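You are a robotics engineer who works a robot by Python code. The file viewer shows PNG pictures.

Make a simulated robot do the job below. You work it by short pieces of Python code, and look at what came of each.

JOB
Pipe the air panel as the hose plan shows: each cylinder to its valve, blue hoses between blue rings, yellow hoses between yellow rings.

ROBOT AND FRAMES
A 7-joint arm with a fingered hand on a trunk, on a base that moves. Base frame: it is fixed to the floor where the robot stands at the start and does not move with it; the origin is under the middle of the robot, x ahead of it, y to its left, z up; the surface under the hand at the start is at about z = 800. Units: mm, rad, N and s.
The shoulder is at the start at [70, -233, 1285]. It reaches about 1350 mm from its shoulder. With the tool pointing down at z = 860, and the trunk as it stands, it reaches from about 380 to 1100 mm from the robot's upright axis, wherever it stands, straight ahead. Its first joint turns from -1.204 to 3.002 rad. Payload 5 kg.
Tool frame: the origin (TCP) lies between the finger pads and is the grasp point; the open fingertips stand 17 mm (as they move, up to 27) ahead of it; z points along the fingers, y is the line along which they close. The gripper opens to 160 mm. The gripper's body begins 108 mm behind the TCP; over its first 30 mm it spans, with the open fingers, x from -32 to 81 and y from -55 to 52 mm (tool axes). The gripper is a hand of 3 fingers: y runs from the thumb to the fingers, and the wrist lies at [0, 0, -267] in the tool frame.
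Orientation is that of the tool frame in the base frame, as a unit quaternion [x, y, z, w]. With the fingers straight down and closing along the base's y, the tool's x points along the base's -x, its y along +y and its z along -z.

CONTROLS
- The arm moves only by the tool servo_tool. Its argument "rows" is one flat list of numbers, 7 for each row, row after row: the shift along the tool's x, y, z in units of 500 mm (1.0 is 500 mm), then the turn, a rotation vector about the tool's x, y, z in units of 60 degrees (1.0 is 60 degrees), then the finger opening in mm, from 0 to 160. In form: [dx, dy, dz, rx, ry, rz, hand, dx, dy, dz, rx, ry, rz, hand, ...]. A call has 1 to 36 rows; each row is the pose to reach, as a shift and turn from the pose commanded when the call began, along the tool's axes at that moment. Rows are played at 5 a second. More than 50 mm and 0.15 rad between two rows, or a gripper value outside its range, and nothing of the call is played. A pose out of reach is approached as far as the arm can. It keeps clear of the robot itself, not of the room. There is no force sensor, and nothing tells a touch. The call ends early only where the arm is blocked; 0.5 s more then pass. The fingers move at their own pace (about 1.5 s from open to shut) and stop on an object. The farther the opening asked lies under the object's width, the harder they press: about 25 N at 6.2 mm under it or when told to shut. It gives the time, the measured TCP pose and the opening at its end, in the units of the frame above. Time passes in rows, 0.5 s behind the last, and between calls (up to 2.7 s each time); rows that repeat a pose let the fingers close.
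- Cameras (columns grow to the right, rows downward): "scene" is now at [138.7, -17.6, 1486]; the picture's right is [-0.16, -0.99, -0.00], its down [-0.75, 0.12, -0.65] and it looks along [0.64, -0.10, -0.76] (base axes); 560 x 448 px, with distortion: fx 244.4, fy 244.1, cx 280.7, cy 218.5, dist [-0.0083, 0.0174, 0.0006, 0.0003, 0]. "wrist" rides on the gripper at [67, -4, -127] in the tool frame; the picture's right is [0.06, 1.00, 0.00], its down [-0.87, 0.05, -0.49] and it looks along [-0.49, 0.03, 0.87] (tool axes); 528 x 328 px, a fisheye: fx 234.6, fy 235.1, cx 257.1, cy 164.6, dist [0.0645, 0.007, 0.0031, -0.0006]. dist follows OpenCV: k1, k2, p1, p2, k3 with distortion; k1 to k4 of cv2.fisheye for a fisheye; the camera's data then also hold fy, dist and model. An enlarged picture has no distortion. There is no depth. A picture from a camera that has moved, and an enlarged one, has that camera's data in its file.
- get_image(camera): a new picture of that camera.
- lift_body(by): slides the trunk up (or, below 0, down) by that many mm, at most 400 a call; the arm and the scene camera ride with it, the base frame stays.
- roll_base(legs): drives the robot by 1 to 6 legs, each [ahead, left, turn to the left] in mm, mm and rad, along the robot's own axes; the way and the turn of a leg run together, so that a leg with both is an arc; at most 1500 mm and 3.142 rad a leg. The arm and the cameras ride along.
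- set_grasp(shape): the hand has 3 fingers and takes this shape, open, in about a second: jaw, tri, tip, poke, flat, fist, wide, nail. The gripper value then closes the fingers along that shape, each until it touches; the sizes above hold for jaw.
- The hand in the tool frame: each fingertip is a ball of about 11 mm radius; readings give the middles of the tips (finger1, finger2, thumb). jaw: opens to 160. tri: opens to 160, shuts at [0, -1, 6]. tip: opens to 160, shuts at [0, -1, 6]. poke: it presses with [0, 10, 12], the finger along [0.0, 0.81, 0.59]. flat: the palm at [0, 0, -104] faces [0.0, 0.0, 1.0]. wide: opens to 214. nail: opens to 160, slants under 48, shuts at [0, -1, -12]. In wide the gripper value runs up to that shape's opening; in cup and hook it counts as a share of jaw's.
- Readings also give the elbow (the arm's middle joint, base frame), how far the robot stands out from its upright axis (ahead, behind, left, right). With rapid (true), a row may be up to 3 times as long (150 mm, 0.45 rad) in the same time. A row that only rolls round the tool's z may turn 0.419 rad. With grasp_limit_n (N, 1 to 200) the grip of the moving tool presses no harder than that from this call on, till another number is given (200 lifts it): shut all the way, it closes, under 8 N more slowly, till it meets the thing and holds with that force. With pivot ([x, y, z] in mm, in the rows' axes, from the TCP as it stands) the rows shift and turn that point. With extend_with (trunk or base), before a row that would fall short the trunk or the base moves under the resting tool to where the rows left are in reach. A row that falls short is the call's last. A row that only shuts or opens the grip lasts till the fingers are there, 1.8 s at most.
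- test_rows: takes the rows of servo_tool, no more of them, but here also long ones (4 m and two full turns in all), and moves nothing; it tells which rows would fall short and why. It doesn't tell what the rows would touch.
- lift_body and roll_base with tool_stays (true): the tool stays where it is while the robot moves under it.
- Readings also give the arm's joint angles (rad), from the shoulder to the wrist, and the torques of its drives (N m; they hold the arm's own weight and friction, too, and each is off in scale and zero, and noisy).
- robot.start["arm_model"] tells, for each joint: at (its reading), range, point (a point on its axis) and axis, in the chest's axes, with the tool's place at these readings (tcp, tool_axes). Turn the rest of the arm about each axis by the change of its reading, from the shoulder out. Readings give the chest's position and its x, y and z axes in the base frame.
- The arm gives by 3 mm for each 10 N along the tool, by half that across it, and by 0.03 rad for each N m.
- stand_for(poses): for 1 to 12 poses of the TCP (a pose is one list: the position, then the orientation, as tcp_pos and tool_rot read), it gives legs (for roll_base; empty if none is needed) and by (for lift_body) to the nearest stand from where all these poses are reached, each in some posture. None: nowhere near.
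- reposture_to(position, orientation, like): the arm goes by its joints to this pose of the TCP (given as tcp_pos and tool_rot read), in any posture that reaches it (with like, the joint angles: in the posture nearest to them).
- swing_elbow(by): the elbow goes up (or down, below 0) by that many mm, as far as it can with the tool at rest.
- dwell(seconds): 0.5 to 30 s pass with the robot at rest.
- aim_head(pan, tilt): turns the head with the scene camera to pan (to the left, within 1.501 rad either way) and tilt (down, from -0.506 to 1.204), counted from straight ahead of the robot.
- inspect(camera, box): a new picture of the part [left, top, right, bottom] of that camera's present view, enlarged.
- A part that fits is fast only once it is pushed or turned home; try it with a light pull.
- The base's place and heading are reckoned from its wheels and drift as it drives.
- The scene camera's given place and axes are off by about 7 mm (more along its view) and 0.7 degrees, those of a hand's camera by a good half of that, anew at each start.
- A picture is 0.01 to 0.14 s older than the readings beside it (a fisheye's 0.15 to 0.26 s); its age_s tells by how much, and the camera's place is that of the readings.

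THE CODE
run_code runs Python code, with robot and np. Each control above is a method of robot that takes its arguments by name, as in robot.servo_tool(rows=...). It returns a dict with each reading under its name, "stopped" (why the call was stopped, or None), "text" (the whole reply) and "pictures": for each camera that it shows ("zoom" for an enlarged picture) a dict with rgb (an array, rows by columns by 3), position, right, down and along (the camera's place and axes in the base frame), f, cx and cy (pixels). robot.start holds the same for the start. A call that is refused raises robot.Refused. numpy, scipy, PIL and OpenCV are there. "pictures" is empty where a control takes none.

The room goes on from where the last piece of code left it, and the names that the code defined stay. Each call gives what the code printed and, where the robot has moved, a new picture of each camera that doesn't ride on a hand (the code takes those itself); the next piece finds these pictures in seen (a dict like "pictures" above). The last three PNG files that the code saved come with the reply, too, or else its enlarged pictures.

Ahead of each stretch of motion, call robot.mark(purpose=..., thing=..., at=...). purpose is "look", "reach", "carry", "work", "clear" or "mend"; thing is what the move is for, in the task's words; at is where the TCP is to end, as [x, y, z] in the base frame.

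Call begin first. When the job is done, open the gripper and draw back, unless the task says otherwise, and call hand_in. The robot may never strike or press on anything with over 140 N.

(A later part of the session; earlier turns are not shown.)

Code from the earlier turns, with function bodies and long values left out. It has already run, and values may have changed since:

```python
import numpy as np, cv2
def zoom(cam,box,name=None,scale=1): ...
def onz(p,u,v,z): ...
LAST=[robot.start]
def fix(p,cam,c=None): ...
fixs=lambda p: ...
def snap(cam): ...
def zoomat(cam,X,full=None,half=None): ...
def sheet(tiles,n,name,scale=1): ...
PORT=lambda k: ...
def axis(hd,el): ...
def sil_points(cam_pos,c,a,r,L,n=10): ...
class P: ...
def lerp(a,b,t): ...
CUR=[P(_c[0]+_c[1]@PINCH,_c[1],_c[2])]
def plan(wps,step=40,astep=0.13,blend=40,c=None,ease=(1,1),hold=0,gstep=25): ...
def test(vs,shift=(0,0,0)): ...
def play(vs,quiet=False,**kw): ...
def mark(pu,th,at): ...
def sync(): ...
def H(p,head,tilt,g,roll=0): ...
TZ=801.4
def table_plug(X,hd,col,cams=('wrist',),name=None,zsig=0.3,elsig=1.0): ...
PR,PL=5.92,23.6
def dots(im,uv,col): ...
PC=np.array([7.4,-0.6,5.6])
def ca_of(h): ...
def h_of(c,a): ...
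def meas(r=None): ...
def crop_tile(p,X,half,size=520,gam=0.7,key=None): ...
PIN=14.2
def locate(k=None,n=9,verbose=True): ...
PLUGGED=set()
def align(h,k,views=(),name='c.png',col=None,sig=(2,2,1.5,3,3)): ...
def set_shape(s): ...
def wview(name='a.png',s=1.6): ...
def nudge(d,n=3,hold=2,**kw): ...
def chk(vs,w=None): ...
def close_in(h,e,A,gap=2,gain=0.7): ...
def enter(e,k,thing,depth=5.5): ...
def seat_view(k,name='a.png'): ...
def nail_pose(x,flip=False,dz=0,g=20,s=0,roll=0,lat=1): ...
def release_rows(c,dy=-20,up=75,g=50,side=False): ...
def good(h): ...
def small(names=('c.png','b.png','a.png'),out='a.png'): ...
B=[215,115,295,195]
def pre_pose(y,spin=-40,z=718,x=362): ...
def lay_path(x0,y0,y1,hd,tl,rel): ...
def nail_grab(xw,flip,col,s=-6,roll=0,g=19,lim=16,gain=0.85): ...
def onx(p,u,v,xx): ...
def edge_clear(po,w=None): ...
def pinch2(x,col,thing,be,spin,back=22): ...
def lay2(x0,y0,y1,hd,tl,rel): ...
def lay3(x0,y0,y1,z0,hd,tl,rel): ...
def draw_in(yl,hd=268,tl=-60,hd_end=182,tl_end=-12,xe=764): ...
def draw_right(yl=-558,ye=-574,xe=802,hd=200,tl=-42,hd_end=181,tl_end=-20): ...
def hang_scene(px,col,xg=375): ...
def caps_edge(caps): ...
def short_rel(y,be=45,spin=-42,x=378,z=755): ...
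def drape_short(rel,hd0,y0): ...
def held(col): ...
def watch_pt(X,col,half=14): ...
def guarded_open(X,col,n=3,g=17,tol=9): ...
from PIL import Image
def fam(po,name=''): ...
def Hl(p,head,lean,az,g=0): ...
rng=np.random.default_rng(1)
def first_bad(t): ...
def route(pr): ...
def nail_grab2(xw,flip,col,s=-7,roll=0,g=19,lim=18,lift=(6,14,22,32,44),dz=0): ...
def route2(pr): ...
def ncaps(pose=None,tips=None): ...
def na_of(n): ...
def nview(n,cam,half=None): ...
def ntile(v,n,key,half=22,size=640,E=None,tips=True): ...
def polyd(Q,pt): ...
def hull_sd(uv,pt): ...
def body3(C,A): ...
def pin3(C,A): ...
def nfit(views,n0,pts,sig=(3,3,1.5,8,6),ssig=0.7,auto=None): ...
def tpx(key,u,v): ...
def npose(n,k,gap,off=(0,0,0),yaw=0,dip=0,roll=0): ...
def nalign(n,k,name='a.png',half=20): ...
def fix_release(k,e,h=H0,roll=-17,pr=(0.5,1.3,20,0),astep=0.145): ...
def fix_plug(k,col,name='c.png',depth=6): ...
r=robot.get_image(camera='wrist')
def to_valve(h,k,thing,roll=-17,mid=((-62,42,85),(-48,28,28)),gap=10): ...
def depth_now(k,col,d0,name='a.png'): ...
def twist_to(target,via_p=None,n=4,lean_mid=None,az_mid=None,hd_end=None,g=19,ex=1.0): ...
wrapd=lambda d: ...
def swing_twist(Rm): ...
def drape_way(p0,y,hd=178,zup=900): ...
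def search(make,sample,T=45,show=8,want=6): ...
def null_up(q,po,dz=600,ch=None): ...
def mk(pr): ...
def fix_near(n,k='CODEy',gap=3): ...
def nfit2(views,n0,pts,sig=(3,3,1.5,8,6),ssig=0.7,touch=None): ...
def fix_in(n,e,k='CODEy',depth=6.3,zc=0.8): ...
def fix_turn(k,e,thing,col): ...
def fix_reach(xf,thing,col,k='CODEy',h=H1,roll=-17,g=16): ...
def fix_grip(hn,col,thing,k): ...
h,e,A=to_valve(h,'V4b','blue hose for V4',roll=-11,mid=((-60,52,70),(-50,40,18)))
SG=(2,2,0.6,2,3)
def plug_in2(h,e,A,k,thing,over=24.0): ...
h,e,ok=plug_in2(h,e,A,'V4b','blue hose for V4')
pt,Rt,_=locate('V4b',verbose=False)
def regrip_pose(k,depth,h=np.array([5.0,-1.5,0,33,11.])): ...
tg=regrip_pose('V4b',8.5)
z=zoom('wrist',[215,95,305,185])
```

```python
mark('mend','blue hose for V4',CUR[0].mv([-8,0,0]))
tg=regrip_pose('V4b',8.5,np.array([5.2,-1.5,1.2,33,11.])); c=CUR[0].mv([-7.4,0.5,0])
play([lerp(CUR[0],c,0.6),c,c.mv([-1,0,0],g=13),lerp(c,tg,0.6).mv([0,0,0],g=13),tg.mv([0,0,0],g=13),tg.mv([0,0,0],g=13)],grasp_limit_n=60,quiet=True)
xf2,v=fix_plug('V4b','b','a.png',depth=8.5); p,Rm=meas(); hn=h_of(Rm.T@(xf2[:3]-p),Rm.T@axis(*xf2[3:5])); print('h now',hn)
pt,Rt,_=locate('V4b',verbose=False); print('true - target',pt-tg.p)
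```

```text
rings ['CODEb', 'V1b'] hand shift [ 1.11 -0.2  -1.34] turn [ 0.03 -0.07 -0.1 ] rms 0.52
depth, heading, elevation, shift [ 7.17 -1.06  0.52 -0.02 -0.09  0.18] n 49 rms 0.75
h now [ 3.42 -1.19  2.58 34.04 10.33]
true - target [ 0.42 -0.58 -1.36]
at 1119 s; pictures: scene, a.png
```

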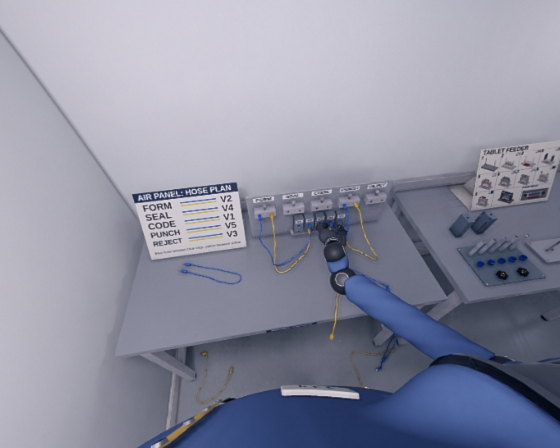

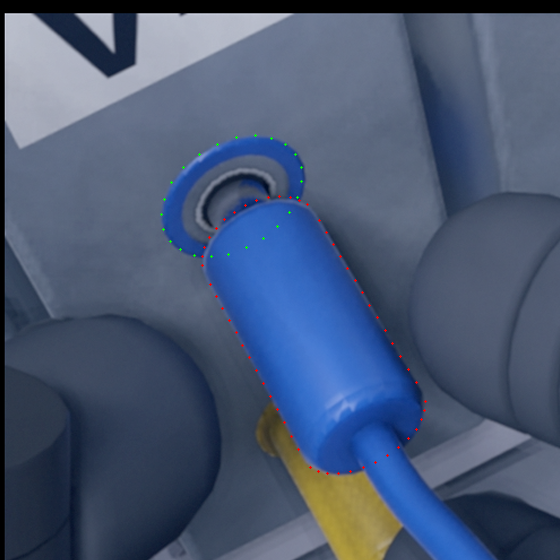

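```python
g=CUR[0].mv([-2.2,0.2,1.2])
play([g.mv([0,0,0],g=11),g.mv([0,0,0],g=8),g.mv([0,0,0],g=0),g.mv([0,0,0],g=0)],grasp_limit_n=60,quiet=True); print(LAST[0]['gripper_width'],LAST[0]['fingertips'])
mark('work','blue hose for V4',CUR[0].mv([8,0,0])); c=CUR[0]
play([c.mv([x,0,-0.06*x]) for x in(2,5,8,11,11)],quiet=True); print(LAST[0]['gripper_width'],LAST[0]['fingertips']); d=depth_now('V4b','b',9.5)
```

```text
4.9 [[14.8, 15.5, 6.1], [-15.4, 2.1, 1.9], [-0.1, -8.9, 2.0]]
4.5 [[14.7, 16.0, 6.5], [-15.3, 3.6, 1.4], [0.7, -6.7, 0.9]]
rings ['V4b', 'V3b', 'CODEb', 'V1b'] hand shift [ 0.06 -1.03 -1.11] turn [ 0.02 -0.04 -0.14] rms 0.56
depth, heading, elevation, shift [ 7.63 -0.38  1.98 -0.02 -0.37  0.13] n 28 rms 1.13
tips [array([-23.96, -14.1 ,  -0.68]), array([-33.89,  10.87, -19.59]), array([-23.73,  12.99,  -3.63])] mid [-23.85  -0.56  -2.15] lag [ 6.54 -1.18  1.04]
at 1122 s; pictures: scene, a.png
```

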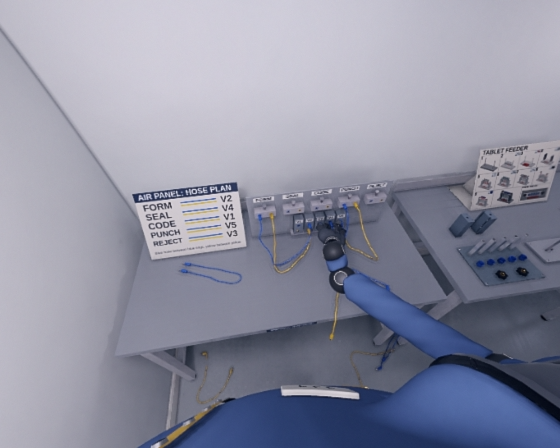

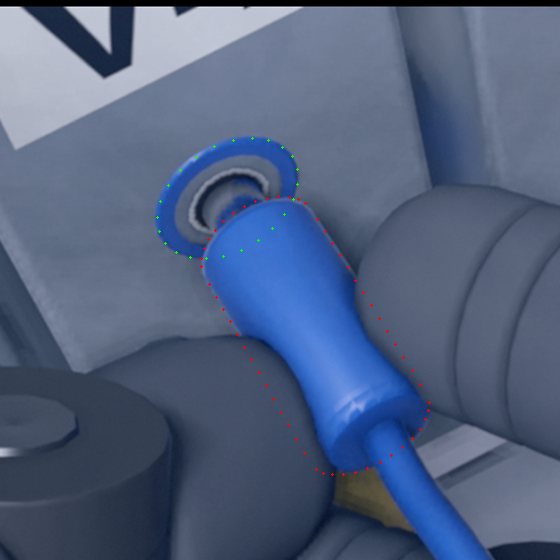

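```python
c=CUR[0]; play([c.mv([x,0,0.1*x]) for x in(2,4,6,6)],quiet=True); print(LAST[0]['gripper_width'],LAST[0]['fingertips']); d=depth_now('V4b','b',11)
```

```text
4.5 [[14.7, 16.0, 6.5], [-15.3, 3.6, 1.4], [0.0, -6.4, 1.1]]
rings ['CODEb', 'V1b'] hand shift [-1.49 -0.67 -0.39] turn [-0.02  0.   -0.01] rms 0.53
depth, heading, elevation, shift [ 9.81  1.57 -3.03 -0.01 -0.13  0.03] n 29 rms 0.59
tips [array([-15.98, -13.88,  -1.28]), array([-25.95,  11.09, -20.17]), array([-16.02,  13.21,  -4.97])] mid [-16.    -0.33  -3.12] lag [ 4.59 -1.4   2.23]
at 1123 s; pictures: scene, a.png
```

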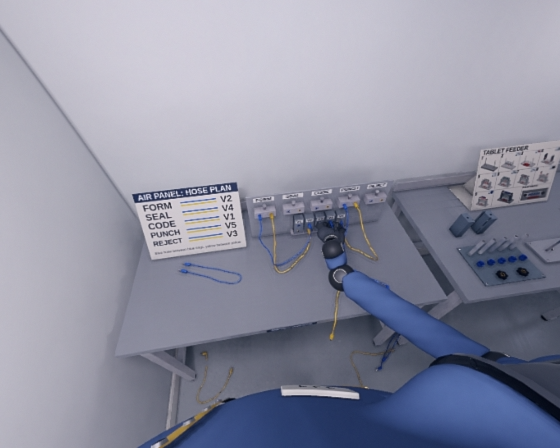

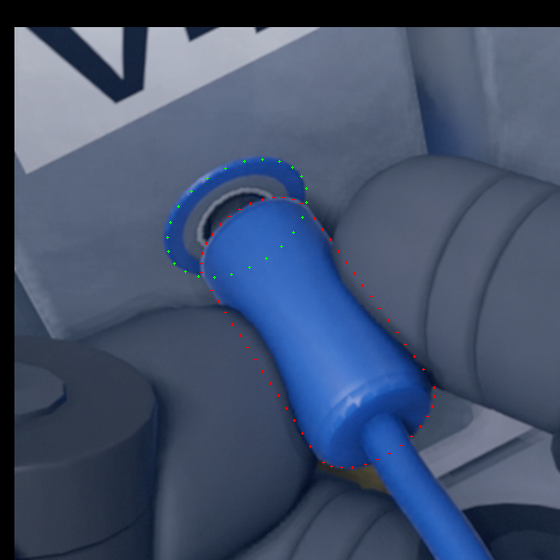

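```python
def rim_pose(k,depth,d=5.0):
    """pinch point on the port's axis, d behind the plug's rear face"""
    Rm=CUR[0].R; return P(PORT(k)-[PL+PIN-depth+d,0,0]-Rm@PC,Rm,13)
def rim_go(k,col,depth,thing,d=5.0):
    pt,Rt,_=locate(k,verbose=False); tg=rim_pose(k,depth,d); c=P(pt+[0.5,0,0.6],CUR[0].R,0); tg=tg.mv([0,0,1.0])
    play([lerp(CUR[0],c,0.6),c,c.mv([-1,0,0],g=13),lerp(c,tg,0.4).mv([0,0,0],g=13),lerp(c,tg,0.8).mv([0,0,0],g=13),tg,tg],quiet=True)
    xf2,v=fix_plug(k,col,'a.png',depth=depth); p,Rm=meas(); d_=(p+Rm@PC)-(xf2[:3]-axis(*xf2[3:5])*PL/2); print('pinch - rear face',d_); return d_,v
mark('mend','blue hose for V4',CUR[0].mv([-20,0,0]))
d_,v=rim_go('V4b','b',9.8,'blue hose for V4')
```

```text
rings ['V3b', 'CODEb', 'V1b'] hand shift [ 0.42 -0.99 -0.87] turn [-0.05 -0.02 -0.  ] rms 0.33
depth, heading, elevation, shift [11.83 -1.81 -2.25  0.02  0.18  0.01] n 37 rms 0.60
pinch - rear face [-5.2  -1.16 -0.73]
at 1125 s; pictures: scene, a.png
```

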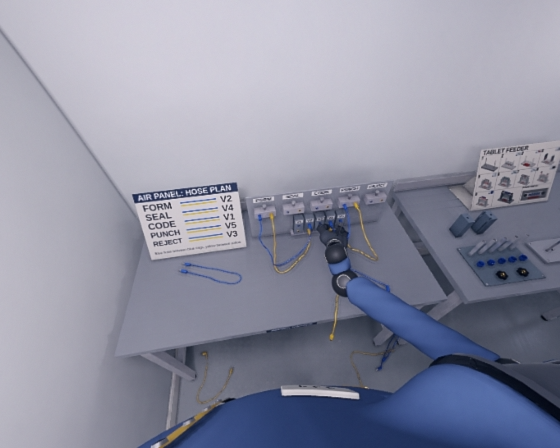

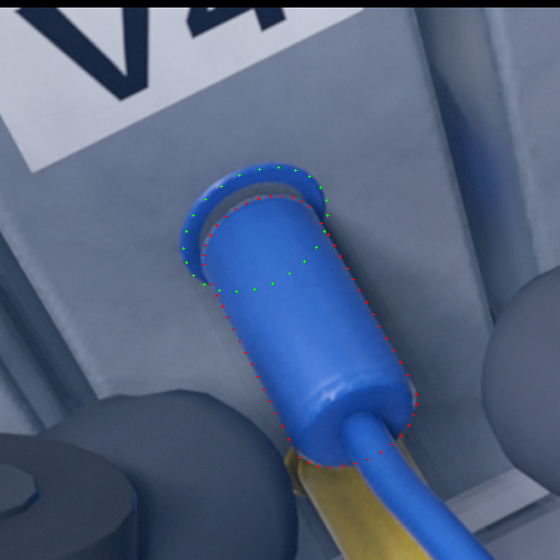

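```python
def rim_push(k,col,d_,depth,thing,extra=8.0,d=5.0):
    g=CUR[0].mv([-d-d_[0],-0.7*d_[1],-0.8*d_[2]-0.3]); mark('work',thing,g.mv([14.2-depth,0,0]))
    play([g.mv([0,0,0],g=9),g.mv([0,0,0],g=4),g.mv([0,0,0],g=0)],grasp_limit_n=60,quiet=True); D=14.2-depth+extra
    play([g.mv([x*D,0,-0.05*x*D],g=0) for x in(0.15,0.4,0.65,0.85,1,1)],quiet=True); print(LAST[0]['gripper_width'],LAST[0]['fingertips'])
    return depth_now(k,col,14)
d=rim_push('V4b','b',d_,11.8,'blue hose for V4')
```

```text
2.9 [[14.6, 12.1, 5.5], [-14.8, 7.2, 5.1], [0.2, -6.1, 1.6]]
rings ['V3b', 'CODEb', 'V1b'] hand shift [-0.06  0.79 -0.53] turn [-0.04 -0.04  0.08] rms 0.37
depth, heading, elevation, shift [16.39  2.07  3.24  0.02 -0.5   0.22] n 33 rms 1.18
tips [array([-30.67, -12.49,   3.25]), array([-39.91,   4.48, -19.45]), array([-31.24,  10.44,  -2.02])] mid [-30.96  -1.02   0.62] lag [ 5.29 -0.73  0.32]
at 1128 s; pictures: scene, a.png
```

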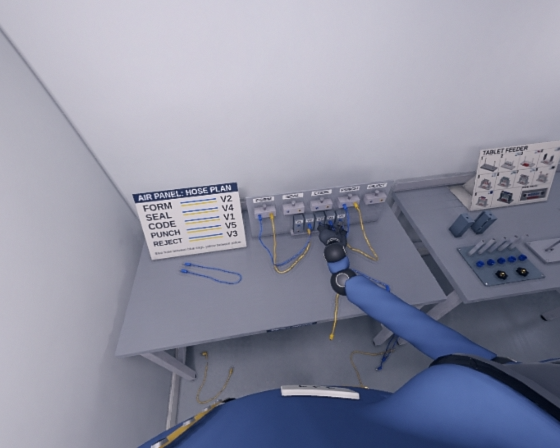

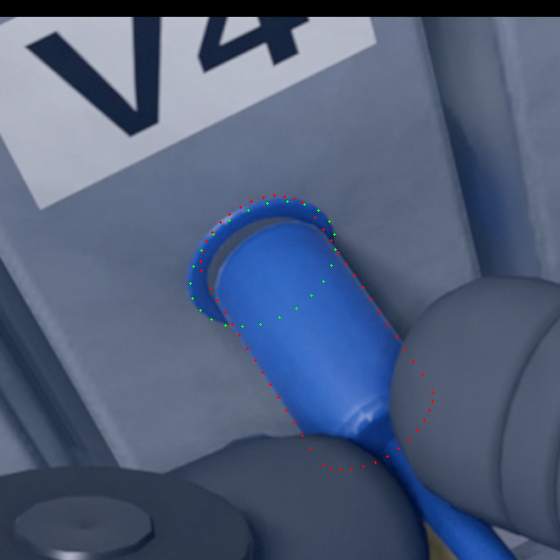

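```python
c=CUR[0]; play([c.mv([x,0,-0.05*x]) for x in(2,4,5.5,5.5)],quiet=True); print(LAST[0]['gripper_width'],LAST[0]['fingertips']); d=depth_now('V4b','b',14)
```

```text
3.5 [[14.8, 12.5, 5.3], [-14.8, 8.9, 4.2], [-0.3, -5.1, 0.7]]
rings ['V3b', 'CODEb', 'V1b'] hand shift [-0.52  0.58  0.11] turn [-0.04 -0.06  0.05] rms 0.38
depth, heading, elevation, shift [16.87  7.77  7.69 -0.01  0.18  0.1 ] n 29 rms 1.05
tips [array([-27.76, -12.1 ,   3.15]), array([-38.2 ,   4.02, -19.69]), array([-29.4 ,  10.79,  -2.51])] mid [-28.58  -0.65   0.32] lag [ 7.59 -1.5   0.32]
at 1129 s; pictures: scene, a.png
```

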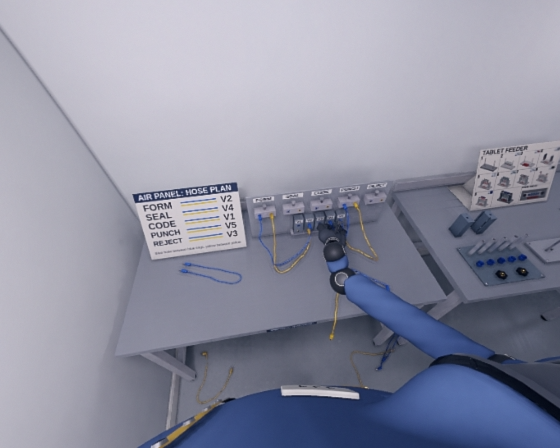

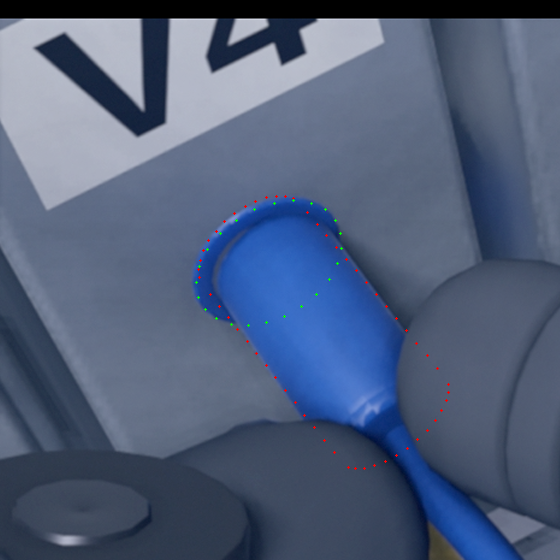

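```python
def gap_view(k,name='a.png',size=560):
    p0,R0=meas(); p,Rm,o=locate(k,verbose=False); X0=p0+R0@Rm.T@(PORT(k)-p); z=fix(zoomat('wrist',X0-[6,0,0],half=40),'wrist')
    im,T=crop_tile(z,X0-[5,0,0],15,size=size,key='g'); dots(im,T(sil_points(z['position'],X0-[PL/2,0,0],np.array([1.,0,0]),PR,PL)),(255,0,0)); Image.fromarray(im).save(name); print('lag',CUR[0].p-p)
gap_view('V4b','b.png')
c=CUR[0]; play([c.mv([x,0,-0.05*x]) for x in(1.5,3,3,3)],quiet=True); print(LAST[0]['gripper_width'],LAST[0]['fingertips']); gap_view('V4b')
sheet([np.array(Image.open(n)) for n in('b.png','a.png')],2,'a.png'); import os; os.remove('b.png')
```

```text
lag [ 7.59 -1.5   0.32]
2.7 [[15.1, 15.7, 6.5], [-15.0, 7.7, 4.7], [-0.1, -4.6, 0.8]]
lag [ 9.05 -2.45  0.09]
at 1130 s; pictures: scene, a.png
```

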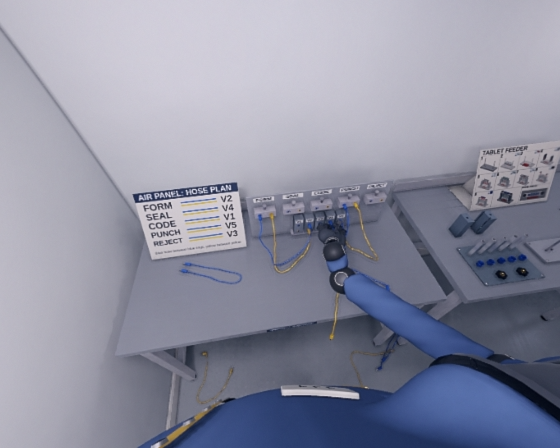

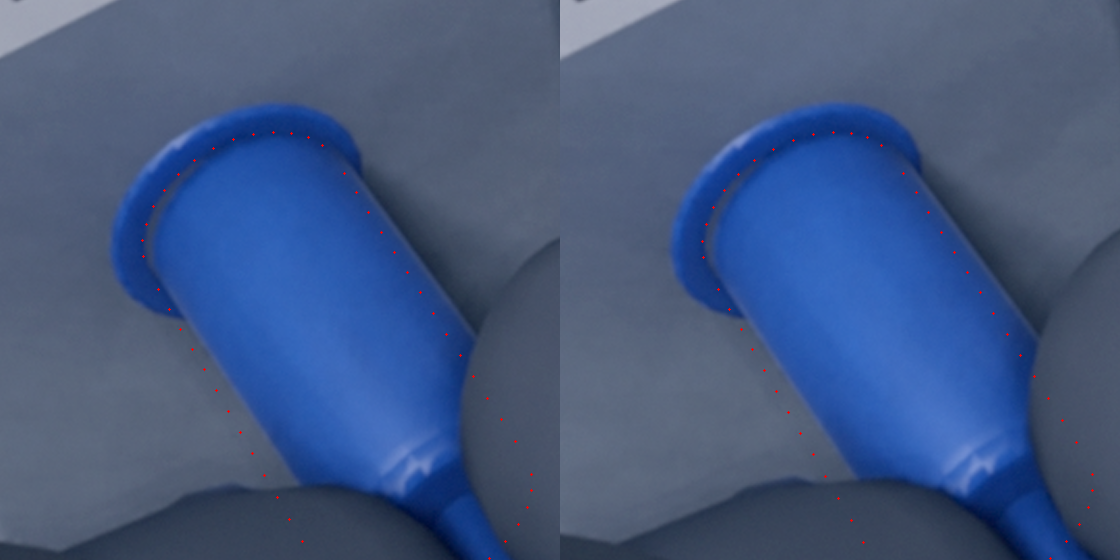

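```python
c=CUR[0]; play([c.mv([0,1.5,0]),c.mv([0,3.2,0.3]),c.mv([0,3.2,0.3]),c.mv([0,3.2,0.3])],quiet=True); print(LAST[0]['gripper_width'],LAST[0]['fingertips']); gap_view('V4b','b.png')
c=CUR[0]; play([c.mv([-4,-0.5,0]),c.mv([-9,-1,0]),c.mv([-13,-1,0]),c.mv([-13,-1,0])],quiet=True); print(LAST[0]['gripper_width'],LAST[0]['fingertips']); gap_view('V4b')
sheet([np.array(Image.open(n)) for n in('b.png','a.png')],2,'a.png'); wview('b.png',1.4)
```

```text
3.4 [[15.1, 15.7, 6.5], [-15.2, 5.9, 4.0], [0.2, -2.7, -0.1]]
lag [ 8.93 -0.34  0.26]
0.8 [[15.3, 13.3, 5.4], [-15.1, 4.5, 4.3], [-0.1, -4.1, 0.8]]
lag [-2.66 -0.65  0.55]
at 1133 s; pictures: scene, a.png, b.png
```

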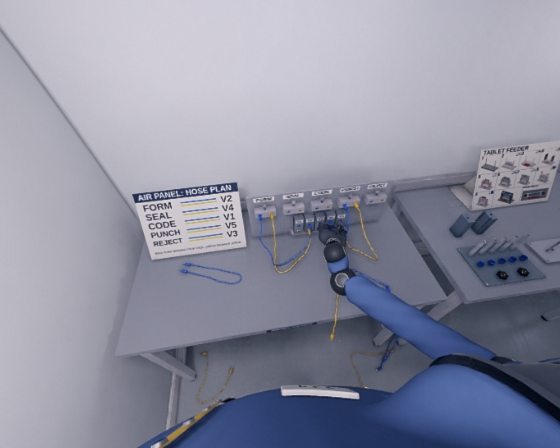

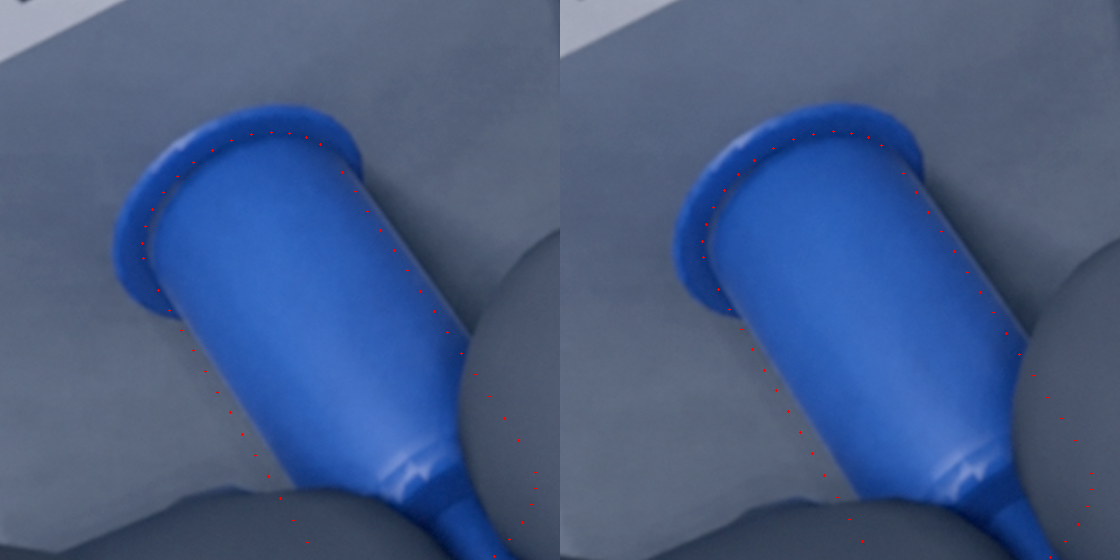

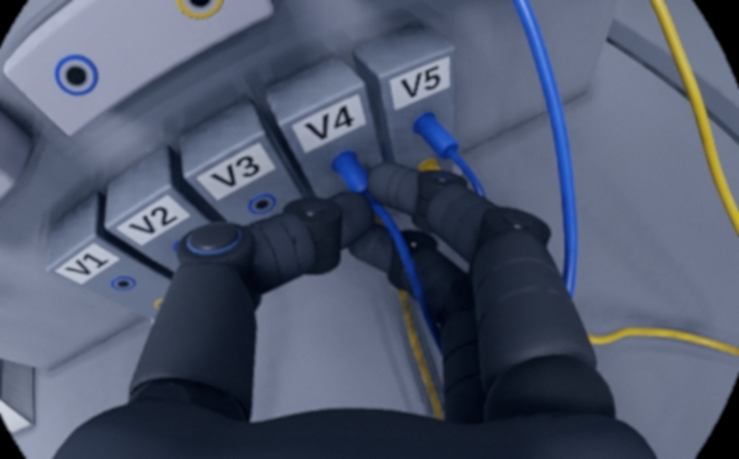

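```python
c=CUR[0].mv([2.5,0,0]); rel=release_rows(c,dy=4,g=38)
def mk(pr):
    l1,a1,l2,a2,x,y=pr
    W=[rel[-1].mv([-8,0,10]),Hl([560,-420,1030],0,l1,a1,20),Hl([400,-540,960],30,l2,a2,20),Hl([x,y,850],60,0,0,20)]
    return [rel[:-1]+plan(W,c=rel[-2],ease=(0,1),astep=0.14)]
ok=search(mk,lambda:np.array([rng.uniform(30,50),rng.uniform(-50,-10),rng.uniform(10,30),rng.uniform(-70,-10),270,-600]),T=25,want=3)
vs=mk(ok[0])[0]; assert chk(vs,20)
mark('clear','blue hose for V4',rel[-1]); play(vs[:7],grasp_limit_n=18,quiet=True); PLUGGED.add('V4b')
wview('b.png',1.3)
```

```text
(99, (99, ''), [24], array([  38.1 ,  -32.53,   29.07,  -55.96,  270.  , -600.  ]))
(99, (99, ''), [24], array([  31.94,  -21.97,   26.81,  -54.66,  270.  , -600.  ]))
(99, (99, ''), [24], array([  31.17,  -22.95,   27.63,  -17.9 ,  270.  , -600.  ]))
(13, (13, 'the arm would meet the'), [23], array([  43.82,  -25.15,   24.19,  -13.21,  270.  , -600.  ]))
4 tried
n 24 face 7 edge 48 wrist 141 q [-0.31 -0.02  0.75  2.12  0.59 -1.93 -0.77] every row is in reach
at 1135 s; pictures: scene, b.png
```

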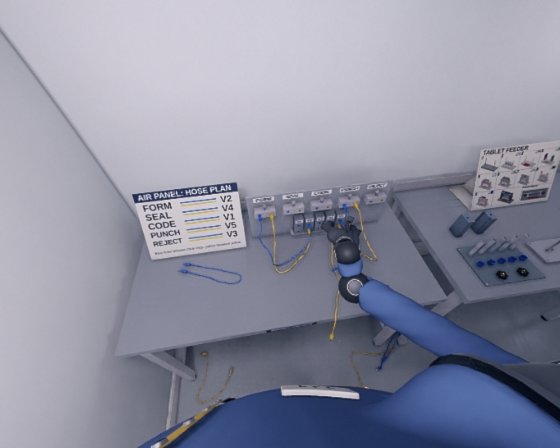

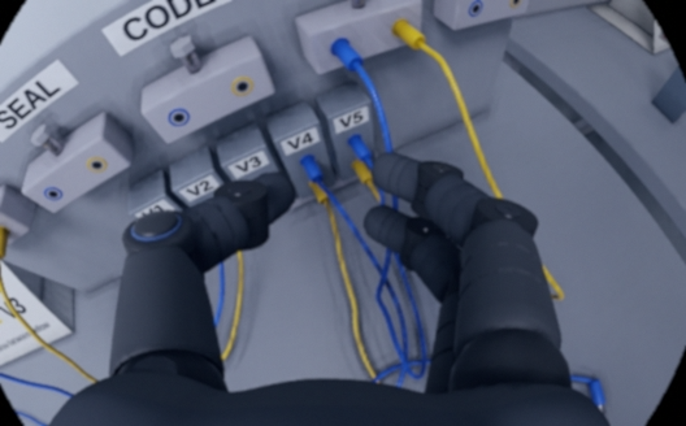

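```python
z=zoom('scene',[335,315,425,400]); Image.fromarray((255*(z['rgb']/255.)**0.75).astype(np.uint8)).resize((900,900*z['rgb'].shape[0]//z['rgb'].shape[1]),Image.BICUBIC).save('a.png')
zf=fixs(z); print(z['rgb'].shape); ZF=zf
print(CUR[0].p,len(vs))
```

```text
(445, 560, 3)
[ 705.99 -342.07  973.63] 24
at 1135 s; pictures: a.png
```

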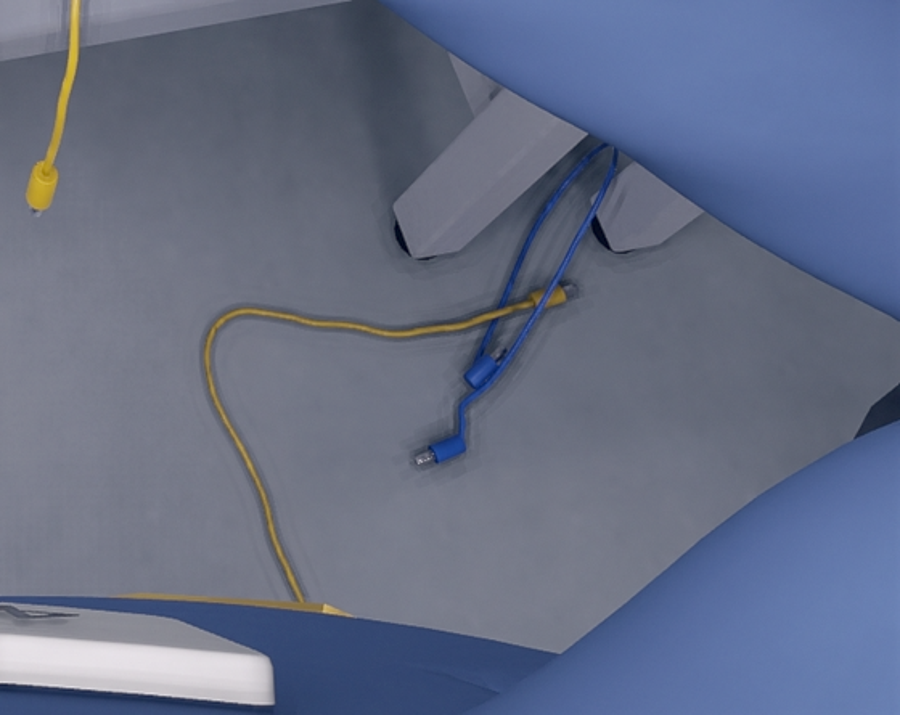

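```python
k_=560/900
for nm,u,v in(('Y hidden end',300,598),('Y',255,480),('Y far plug',550,297),('B free',447,449),('B other',482,370)): print(nm,onz(ZF,u*k_,v*k_,5))
rest=vs[7:]; t=test(rest); print(t); assert t.startswith('every')
mark('reach','yellow hose for V3',[215,-500,10]); play(rest); HD=[60]
wview('a.png',1.6)
```

```text
Y hidden end [ 257.31 -499.23    5.  ]
Y [ 329.23 -494.05    5.  ]
Y far plug [ 405.17 -754.5     5.  ]
B free [ 324.77 -636.87    5.  ]
B other [ 367.96 -683.4     5.  ]
every row is in reach
t 1139.4 n 17 pinch [ 269.74 -599.63  848.72] err [-0.26  0.37 -1.28] [ 0.1  -0.15 -0.13] w 20.1 q [-0.39  0.09  0.62  2.11  0.86 -1.96 -0.86] elb [-114. -303. 1011.]
at 1139 s; pictures: scene, a.png
```

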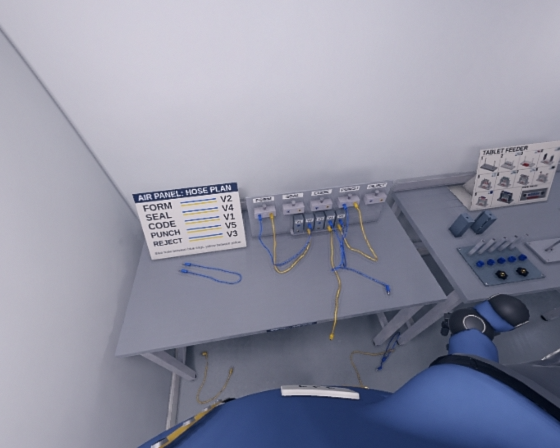

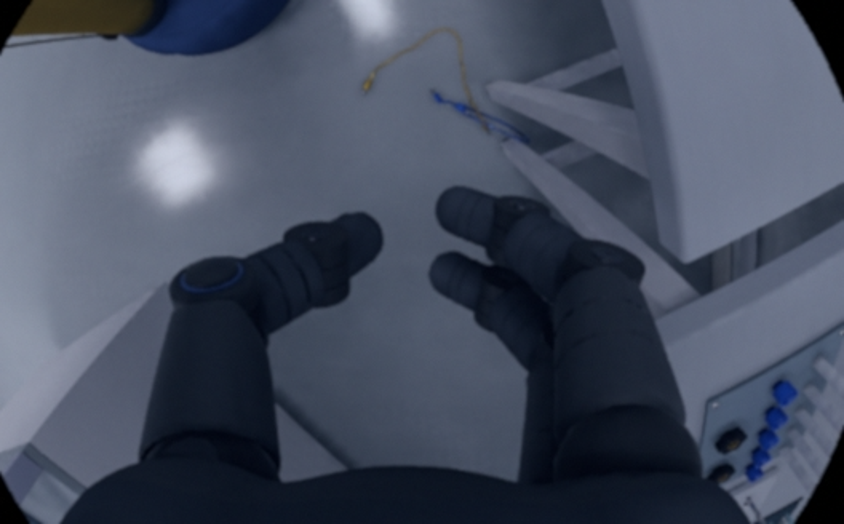

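```python
Wf=fix(snap('wrist'),'wrist'); X=onz(Wf,367/1.6,85/1.6,6); print(X)
z=zoomat('wrist',X,half=14); Image.fromarray((255*(z['rgb']/255.)**0.7).astype(np.uint8)).resize((600,600*z['rgb'].shape[0]//z['rgb'].shape[1]),Image.BICUBIC).save('a.png')
x=table_plug(X,215,'y',name='b.png')
for z_ in(800,400,0): print(z_,onz(Wf,165/1.6,285/1.6,z_),onz(Wf,350/1.6,468/1.6,z_),onz(Wf,275/1.6,392/1.6,z_))
print(LAST[0]['text'][-600:])
```

```text
[ 184.4  -525.99    6.  ]
plug [ 186.47 -527.82    6.04  213.75   -0.51] [52] 1.32
800 [ 101.   -571.83  800.  ] [ 105.94 -800.39  800.  ] [ 111.34 -684.56  800.  ]
400 [-331.78 -646.32  400.  ] [ -316.17 -1367.95   400.  ] [ -299.12 -1002.24   400.  ]
0 [-764.56 -720.81    0.  ] [ -738.29 -1935.51     0.  ] [ -709.59 -1319.92     0.  ]
01, 0.0]
gripper_width: 20.1
shape: jaw
fingertips: [[15.1, 19.7, 5.6], [-14.8, 19.9, 5.9], [0.6, -22.1, 5.3]]
joint angles: [-0.389, 0.086, 0.625, 2.11, 0.857, -1.958, -0.86]
joint torques: [-8.73, 8.47, 7.87, 14.55, -0.62, 0.16, -0.23]
elbow: [-113.6, -303.0, 1010.6]
joints allow a turn about the tool's z of: [3.84, -1.047]
trunk travel left (down, up): [-929.0, 11.0]
robot x, y, heading: [-2.1, -0.1, 0.003]
stands out: [344.0, 280.0, 280.0, 660.0]
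chest position: [0.1, -5.0, 1538.2]
chest axes: [[1.0, 0.0, -0.0004], [0.0, 1.0, 0.0038], [0.0004, -0.0038, 1.0]]
head pan, tilt: [-0.155, 0.857]
at 1139 s; pictures: a.png, b.png
```

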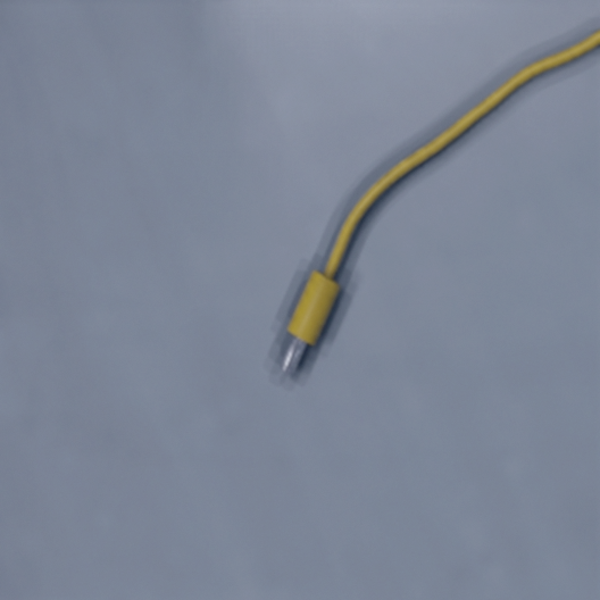

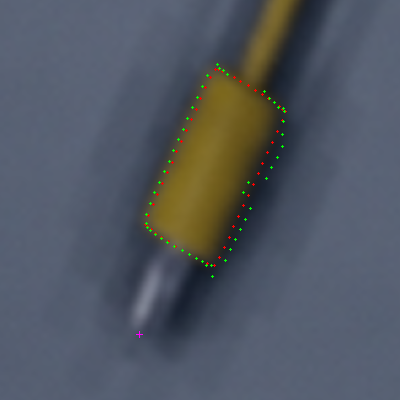

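```python
xY4=x.copy(); hov=nail_pose(x,True,dz=45-TZ,g=19,s=-8); top=hov.mv([10,-15,400+60])
vs=plan([H([240,-580,720],48,0,19),top],c=P(CUR[0].p,CUR[0].R,160),astep=0.14)
t=test(vs+[hov.mv([0,0,400]),hov.mv([0,0,355])]); print(len(vs),t); assert t.startswith('every')
mark('reach','yellow hose for V3',hov.mv([0,0,-45])); set_shape('nail'); play(vs,grasp_limit_n=18)
r=robot.lift_body(by=-400); LAST[0]=r; print(r['stopped'],r['tcp_pos'],r['trunk travel left (down, up)']); sync()
vs=plan([hov.mv([0,0,20]),hov],step=25,hold=1); t=test(vs); print(t); assert t.startswith('every')
play(vs); xw=table_plug(x[:3],x[3],'y',name='b.png'); wview('a.png',1.4)
```

```text
13 would fall short: row 7, 8, 9, 10, 11, 12, 13, 14, 15 (row 7: the arm would meet the robot's body; short by 39.0 mm and 0.052 rad; another posture of the arm reaches the last pose; with extend_with the robot looks for a place from which the rows are in reach)
Traceback (most recent call last):
  File "code394", line 4, in <module>
    t=test(vs+[hov.mv([0,0,400]),hov.mv([0,0,355])]); print(len(vs),t); assert t.startswith('every')
                                                                               ~~~~~~~~~~~~^^^^^^^^^
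AssertionError
at 1139 s; pictures: scene
```

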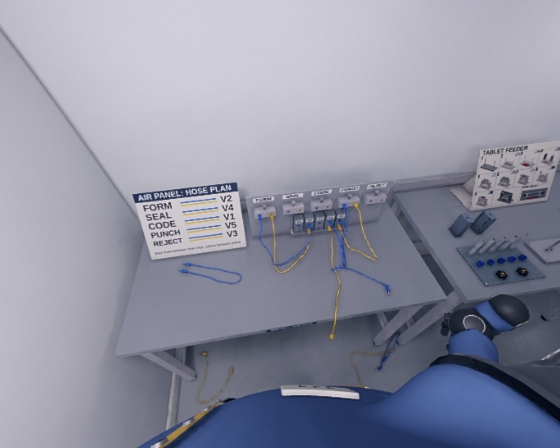

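```python
def mk(pr):
    x1,y1,z1,l1,a1,h1=pr
    return [plan([Hl([x1,y1,z1],h1,l1,a1,19),top],c=P(CUR[0].p,CUR[0].R,160),astep=0.14)+[hov.mv([0,0,400]),hov.mv([0,0,355])]]
ok=search(mk,lambda:np.array([rng.uniform(180,330),rng.uniform(-720,-500),rng.uniform(600,800),rng.uniform(0,35),rng.uniform(-180,180),rng.uniform(0,70)]),T=40,want=5)
Image.fromarray(robot.get_image(camera='wrist')['pictures']['wrist']['rgb'][::4,::4]).save('s.png')
```

```text
(99, (99, ''), [15], array([ 309.08, -622.65,  646.16,   22.34, -102.62,   50.2 ]))
(99, (99, ''), [15], array([ 319.65, -514.48,  645.19,   34.01, -115.01,   35.83]))
(99, (99, ''), [16], array([ 263.69, -687.13,  716.71,    4.44,   71.75,   14.4 ]))
(99, (99, ''), [17], array([ 317.55, -551.13,  788.55,   22.22,  -96.66,   44.81]))
(99, (99, ''), [18], array([ 317.48, -627.12,  713.8 ,   31.25, -122.47,    2.49]))
(10, (10, 'the arm would meet the'), [15], array([ 216.22, -613.91,  706.83,   21.89,  118.6 ,   21.53]))
(9, (9, 'the arm would meet the'), [19], array([ 218.42, -673.99,  798.37,   12.94,  -65.69,    3.38]))
(9, (9, 'the arm would meet the'), [15], array([ 245.86, -555.6 ,  641.01,   33.2 ,   80.59,   55.95]))
19 tried
at 1139 s; pictures: scene, s.png
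```

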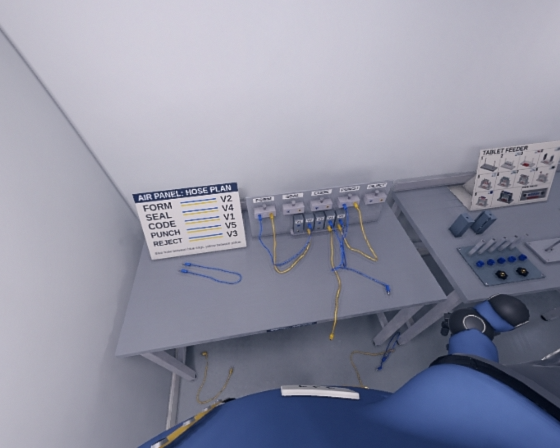

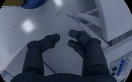

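```python
vs=mk([263,-687,716,4.4,72,14.4])[0]; assert test(vs).startswith('every'); vs=vs[:-2]
mark('reach','yellow hose for V3',hov.mv([0,0,-45])); set_shape('nail'); play(vs,grasp_limit_n=18)
r=robot.lift_body(by=-400); LAST[0]=r; print(r['stopped'],r['tcp_pos'],r['trunk travel left (down, up)'],r['elbow']); sync()
vs=plan([hov.mv([0,0,20]),hov],step=25,hold=1); t=test(vs); print(t); assert t.startswith('every')
play(vs); xw=table_plug(x[:3],x[3],'y',name='b.png'); wview('a.png',1.4)
```

```text
t 1147.2 n 14 pinch [ 205.51 -537.88  503.19] err [ 1.83  1.32 -1.31] [-0.03 -0.03 -0.1 ] w 18.6 q [-0.45  0.03  0.66  1.49 -0.62 -1.06  0.93] elb [-147. -271. 1022.] 
None [204.0, -538.9, 104.6] [-529.0, 411.0] [-149.7, -275.6, 623.5]
every row is in reach
t 1154.6 n 6 pinch [ 193.08 -523.45   45.  ] err [-0.6   0.75  0.5 ] [-0.04 -0.14 -0.05] w 18.6 q [-0.45  0.06  0.57  1.35 -0.48 -0.94  0.88] elb [-139. -291.  619.] 
plug [ 183.85 -525.99    7.56  214.24   -1.66] [50] 1.55
at 1155 s; pictures: scene, b.png, a.png
```

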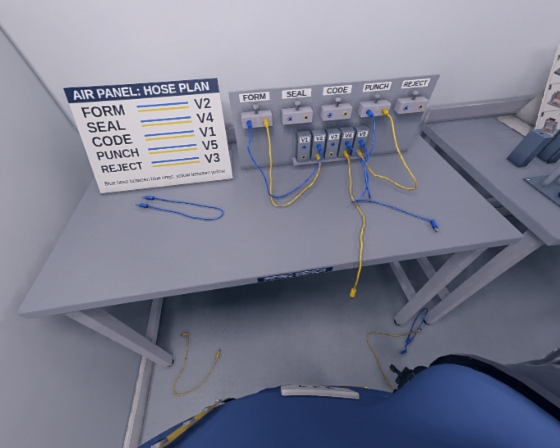

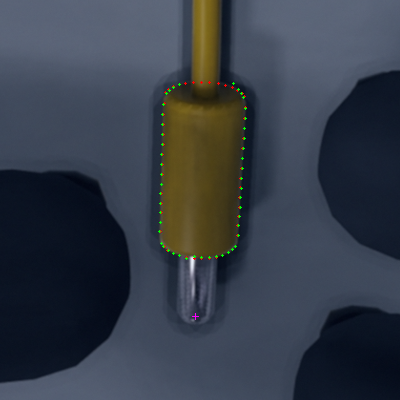

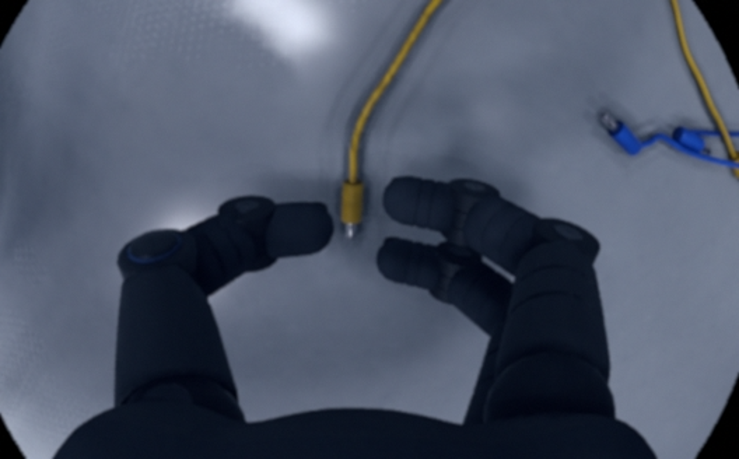

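```python
xw[:3]+=axis(xw[3],0)*0.6
nail_grab2(xw,True,'y',s=-8,roll=0,g=19,lim=19,lift=(6,14,26,42),dz=0.7-TZ)
held('y'); wview('a.png',1.4)
```

```text
off [-0.78 -1.17 -1.36] w 18.7
w 0.9 [[14.9, 5.5, -11.8], [-15.3, 13.3, -12.0], [-0.4, -14.7, -12.5]]
held frac 0.10 w 0.9
at 1159 s; pictures: scene, b.png, a.png
```

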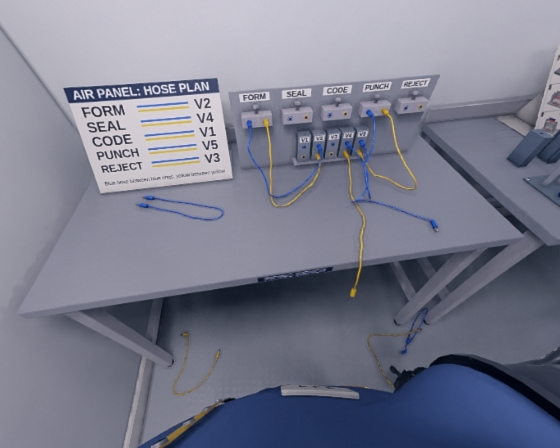

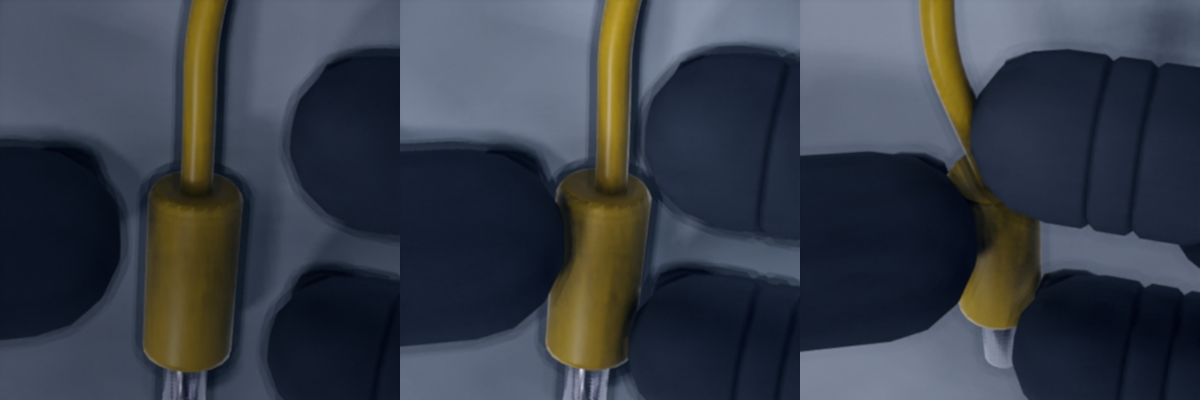

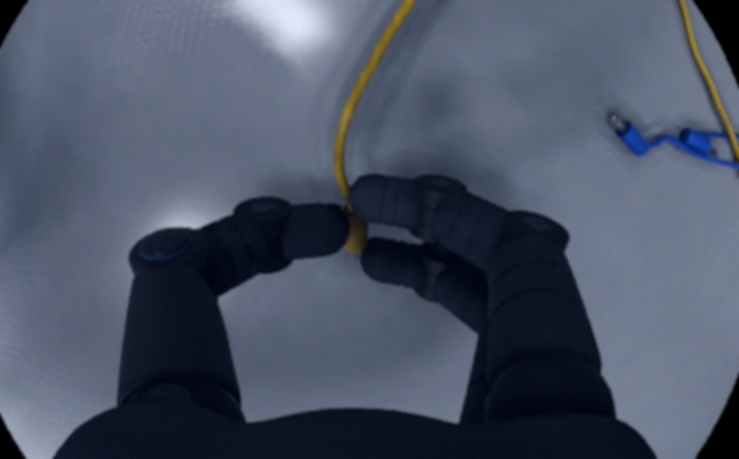

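```python
n0=np.array([-5,0,-9,0,20.]); vw=nview(n0,'wrist'); sheet([ntile(vw,n0,'w',size=800,tips=True)],1,'a.png'); print(LAST[0]['fingertips'])
```

```text
[[14.9, 5.5, -11.8], [-15.3, 13.3, -12.0], [-0.4, -14.7, -12.5]]
at 1159 s; pictures: a.png
```

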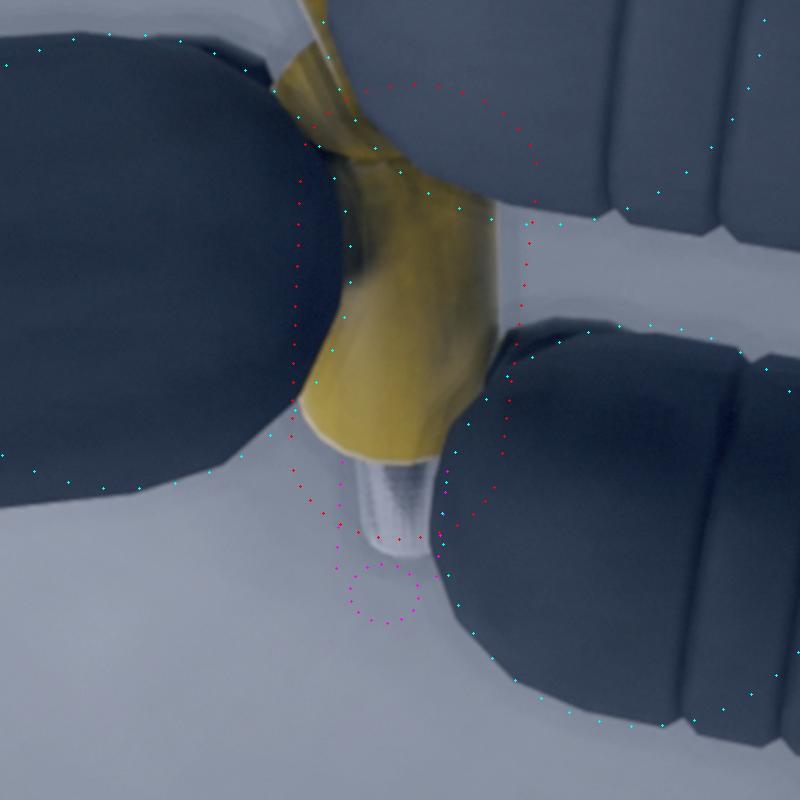

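```python
pts=[(0,'p',*tpx('w',u,v)) for u,v in((357,465),(362,520),(400,556),(375,545),(425,553))]
pts+=[(0,'b',*tpx('w',u,v)) for u,v in((300,400),(315,430),(350,455),(400,464),(440,457),(497,205),(499,320),(272,90),(290,60),(315,42))]
n=nfit2([vw],[0,0,-7,-3,20],pts,sig=(6,4,3,10,15))
def protrude(n):
    c,a=na_of(n); tip=c+a*(PL/2+PIN); return [round(float((tip-q)@a-r),1) for A_,B_,r in ncaps((np.zeros(3),np.eye(3))) for q in(A_,)]
print(protrude(n)); sheet([ntile(vw,n,'w2',size=700,tips=False)],1,'a.png')
```

```text
n [-5.39 -0.87 -0.96 -5.67 18.95  0.    0.  ] sd [0.5  0.05 0.89 0.25 0.56] rms 0.52 tip [-29.86   1.56   7.48]
[37.2, 34.4, 37.3, 8.1, 5.4, 8.2, 24.1, 26.8, 29.7]
at 1159 s; pictures: a.png
```

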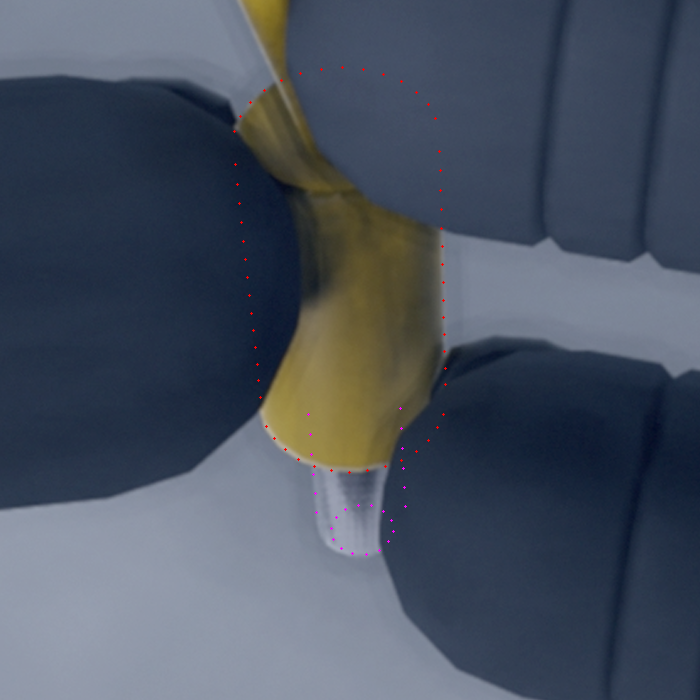

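```python
mark('mend','yellow hose for V3',CUR[0].mv([0,0,-42])); c=CUR[0]
play([c.mv([0,0,-d]) for d in(12,24,31)],quiet=True)
play([c.mv([0,0,-d]) for d in(35,39,41.5,41.5,41.5)],grasp_limit_n=5,quiet=True); t0=zoom('wrist',B)['rgb']; print(LAST[0]['fingertips'],meas()[0])
play([c.mv([0,0,-41.5]),c.mv([0,0,-41.5]),c.mv([0,0,-41])],grasp_limit_n=19,quiet=True); t1=zoom('wrist',B)['rgb']; print(LAST[0]['fingertips'])
play([c.mv([0,0,-d]) for d in(36,28,18,10)],quiet=True); t2=zoom('wrist',B)['rgb']; print(LAST[0]['fingertips'])
sheet([cv2.resize(t,(400,400)) for t in(t0,t1,t2)],3,'b.png')
n0=np.array([-6,-0.5,-6,3,3.]); vw=nview(n0,'wrist'); sheet([ntile(vw,n0,'w',size=700,tips=False)],1,'a.png')
```

```text
[[15.3, 4.7, -10.9], [-15.6, 2.5, -18.8], [-0.3, -13.0, -12.2]] [ 191.59 -523.58    3.7 ]
[[15.3, 4.7, -10.9], [-15.4, 1.3, -18.0], [0.6, -12.0, -11.7]]
[[14.8, 3.8, -11.2], [-14.8, 3.1, -14.1], [0.2, -11.3, -11.6]]
at 1164 s; pictures: scene, b.png, a.png
```

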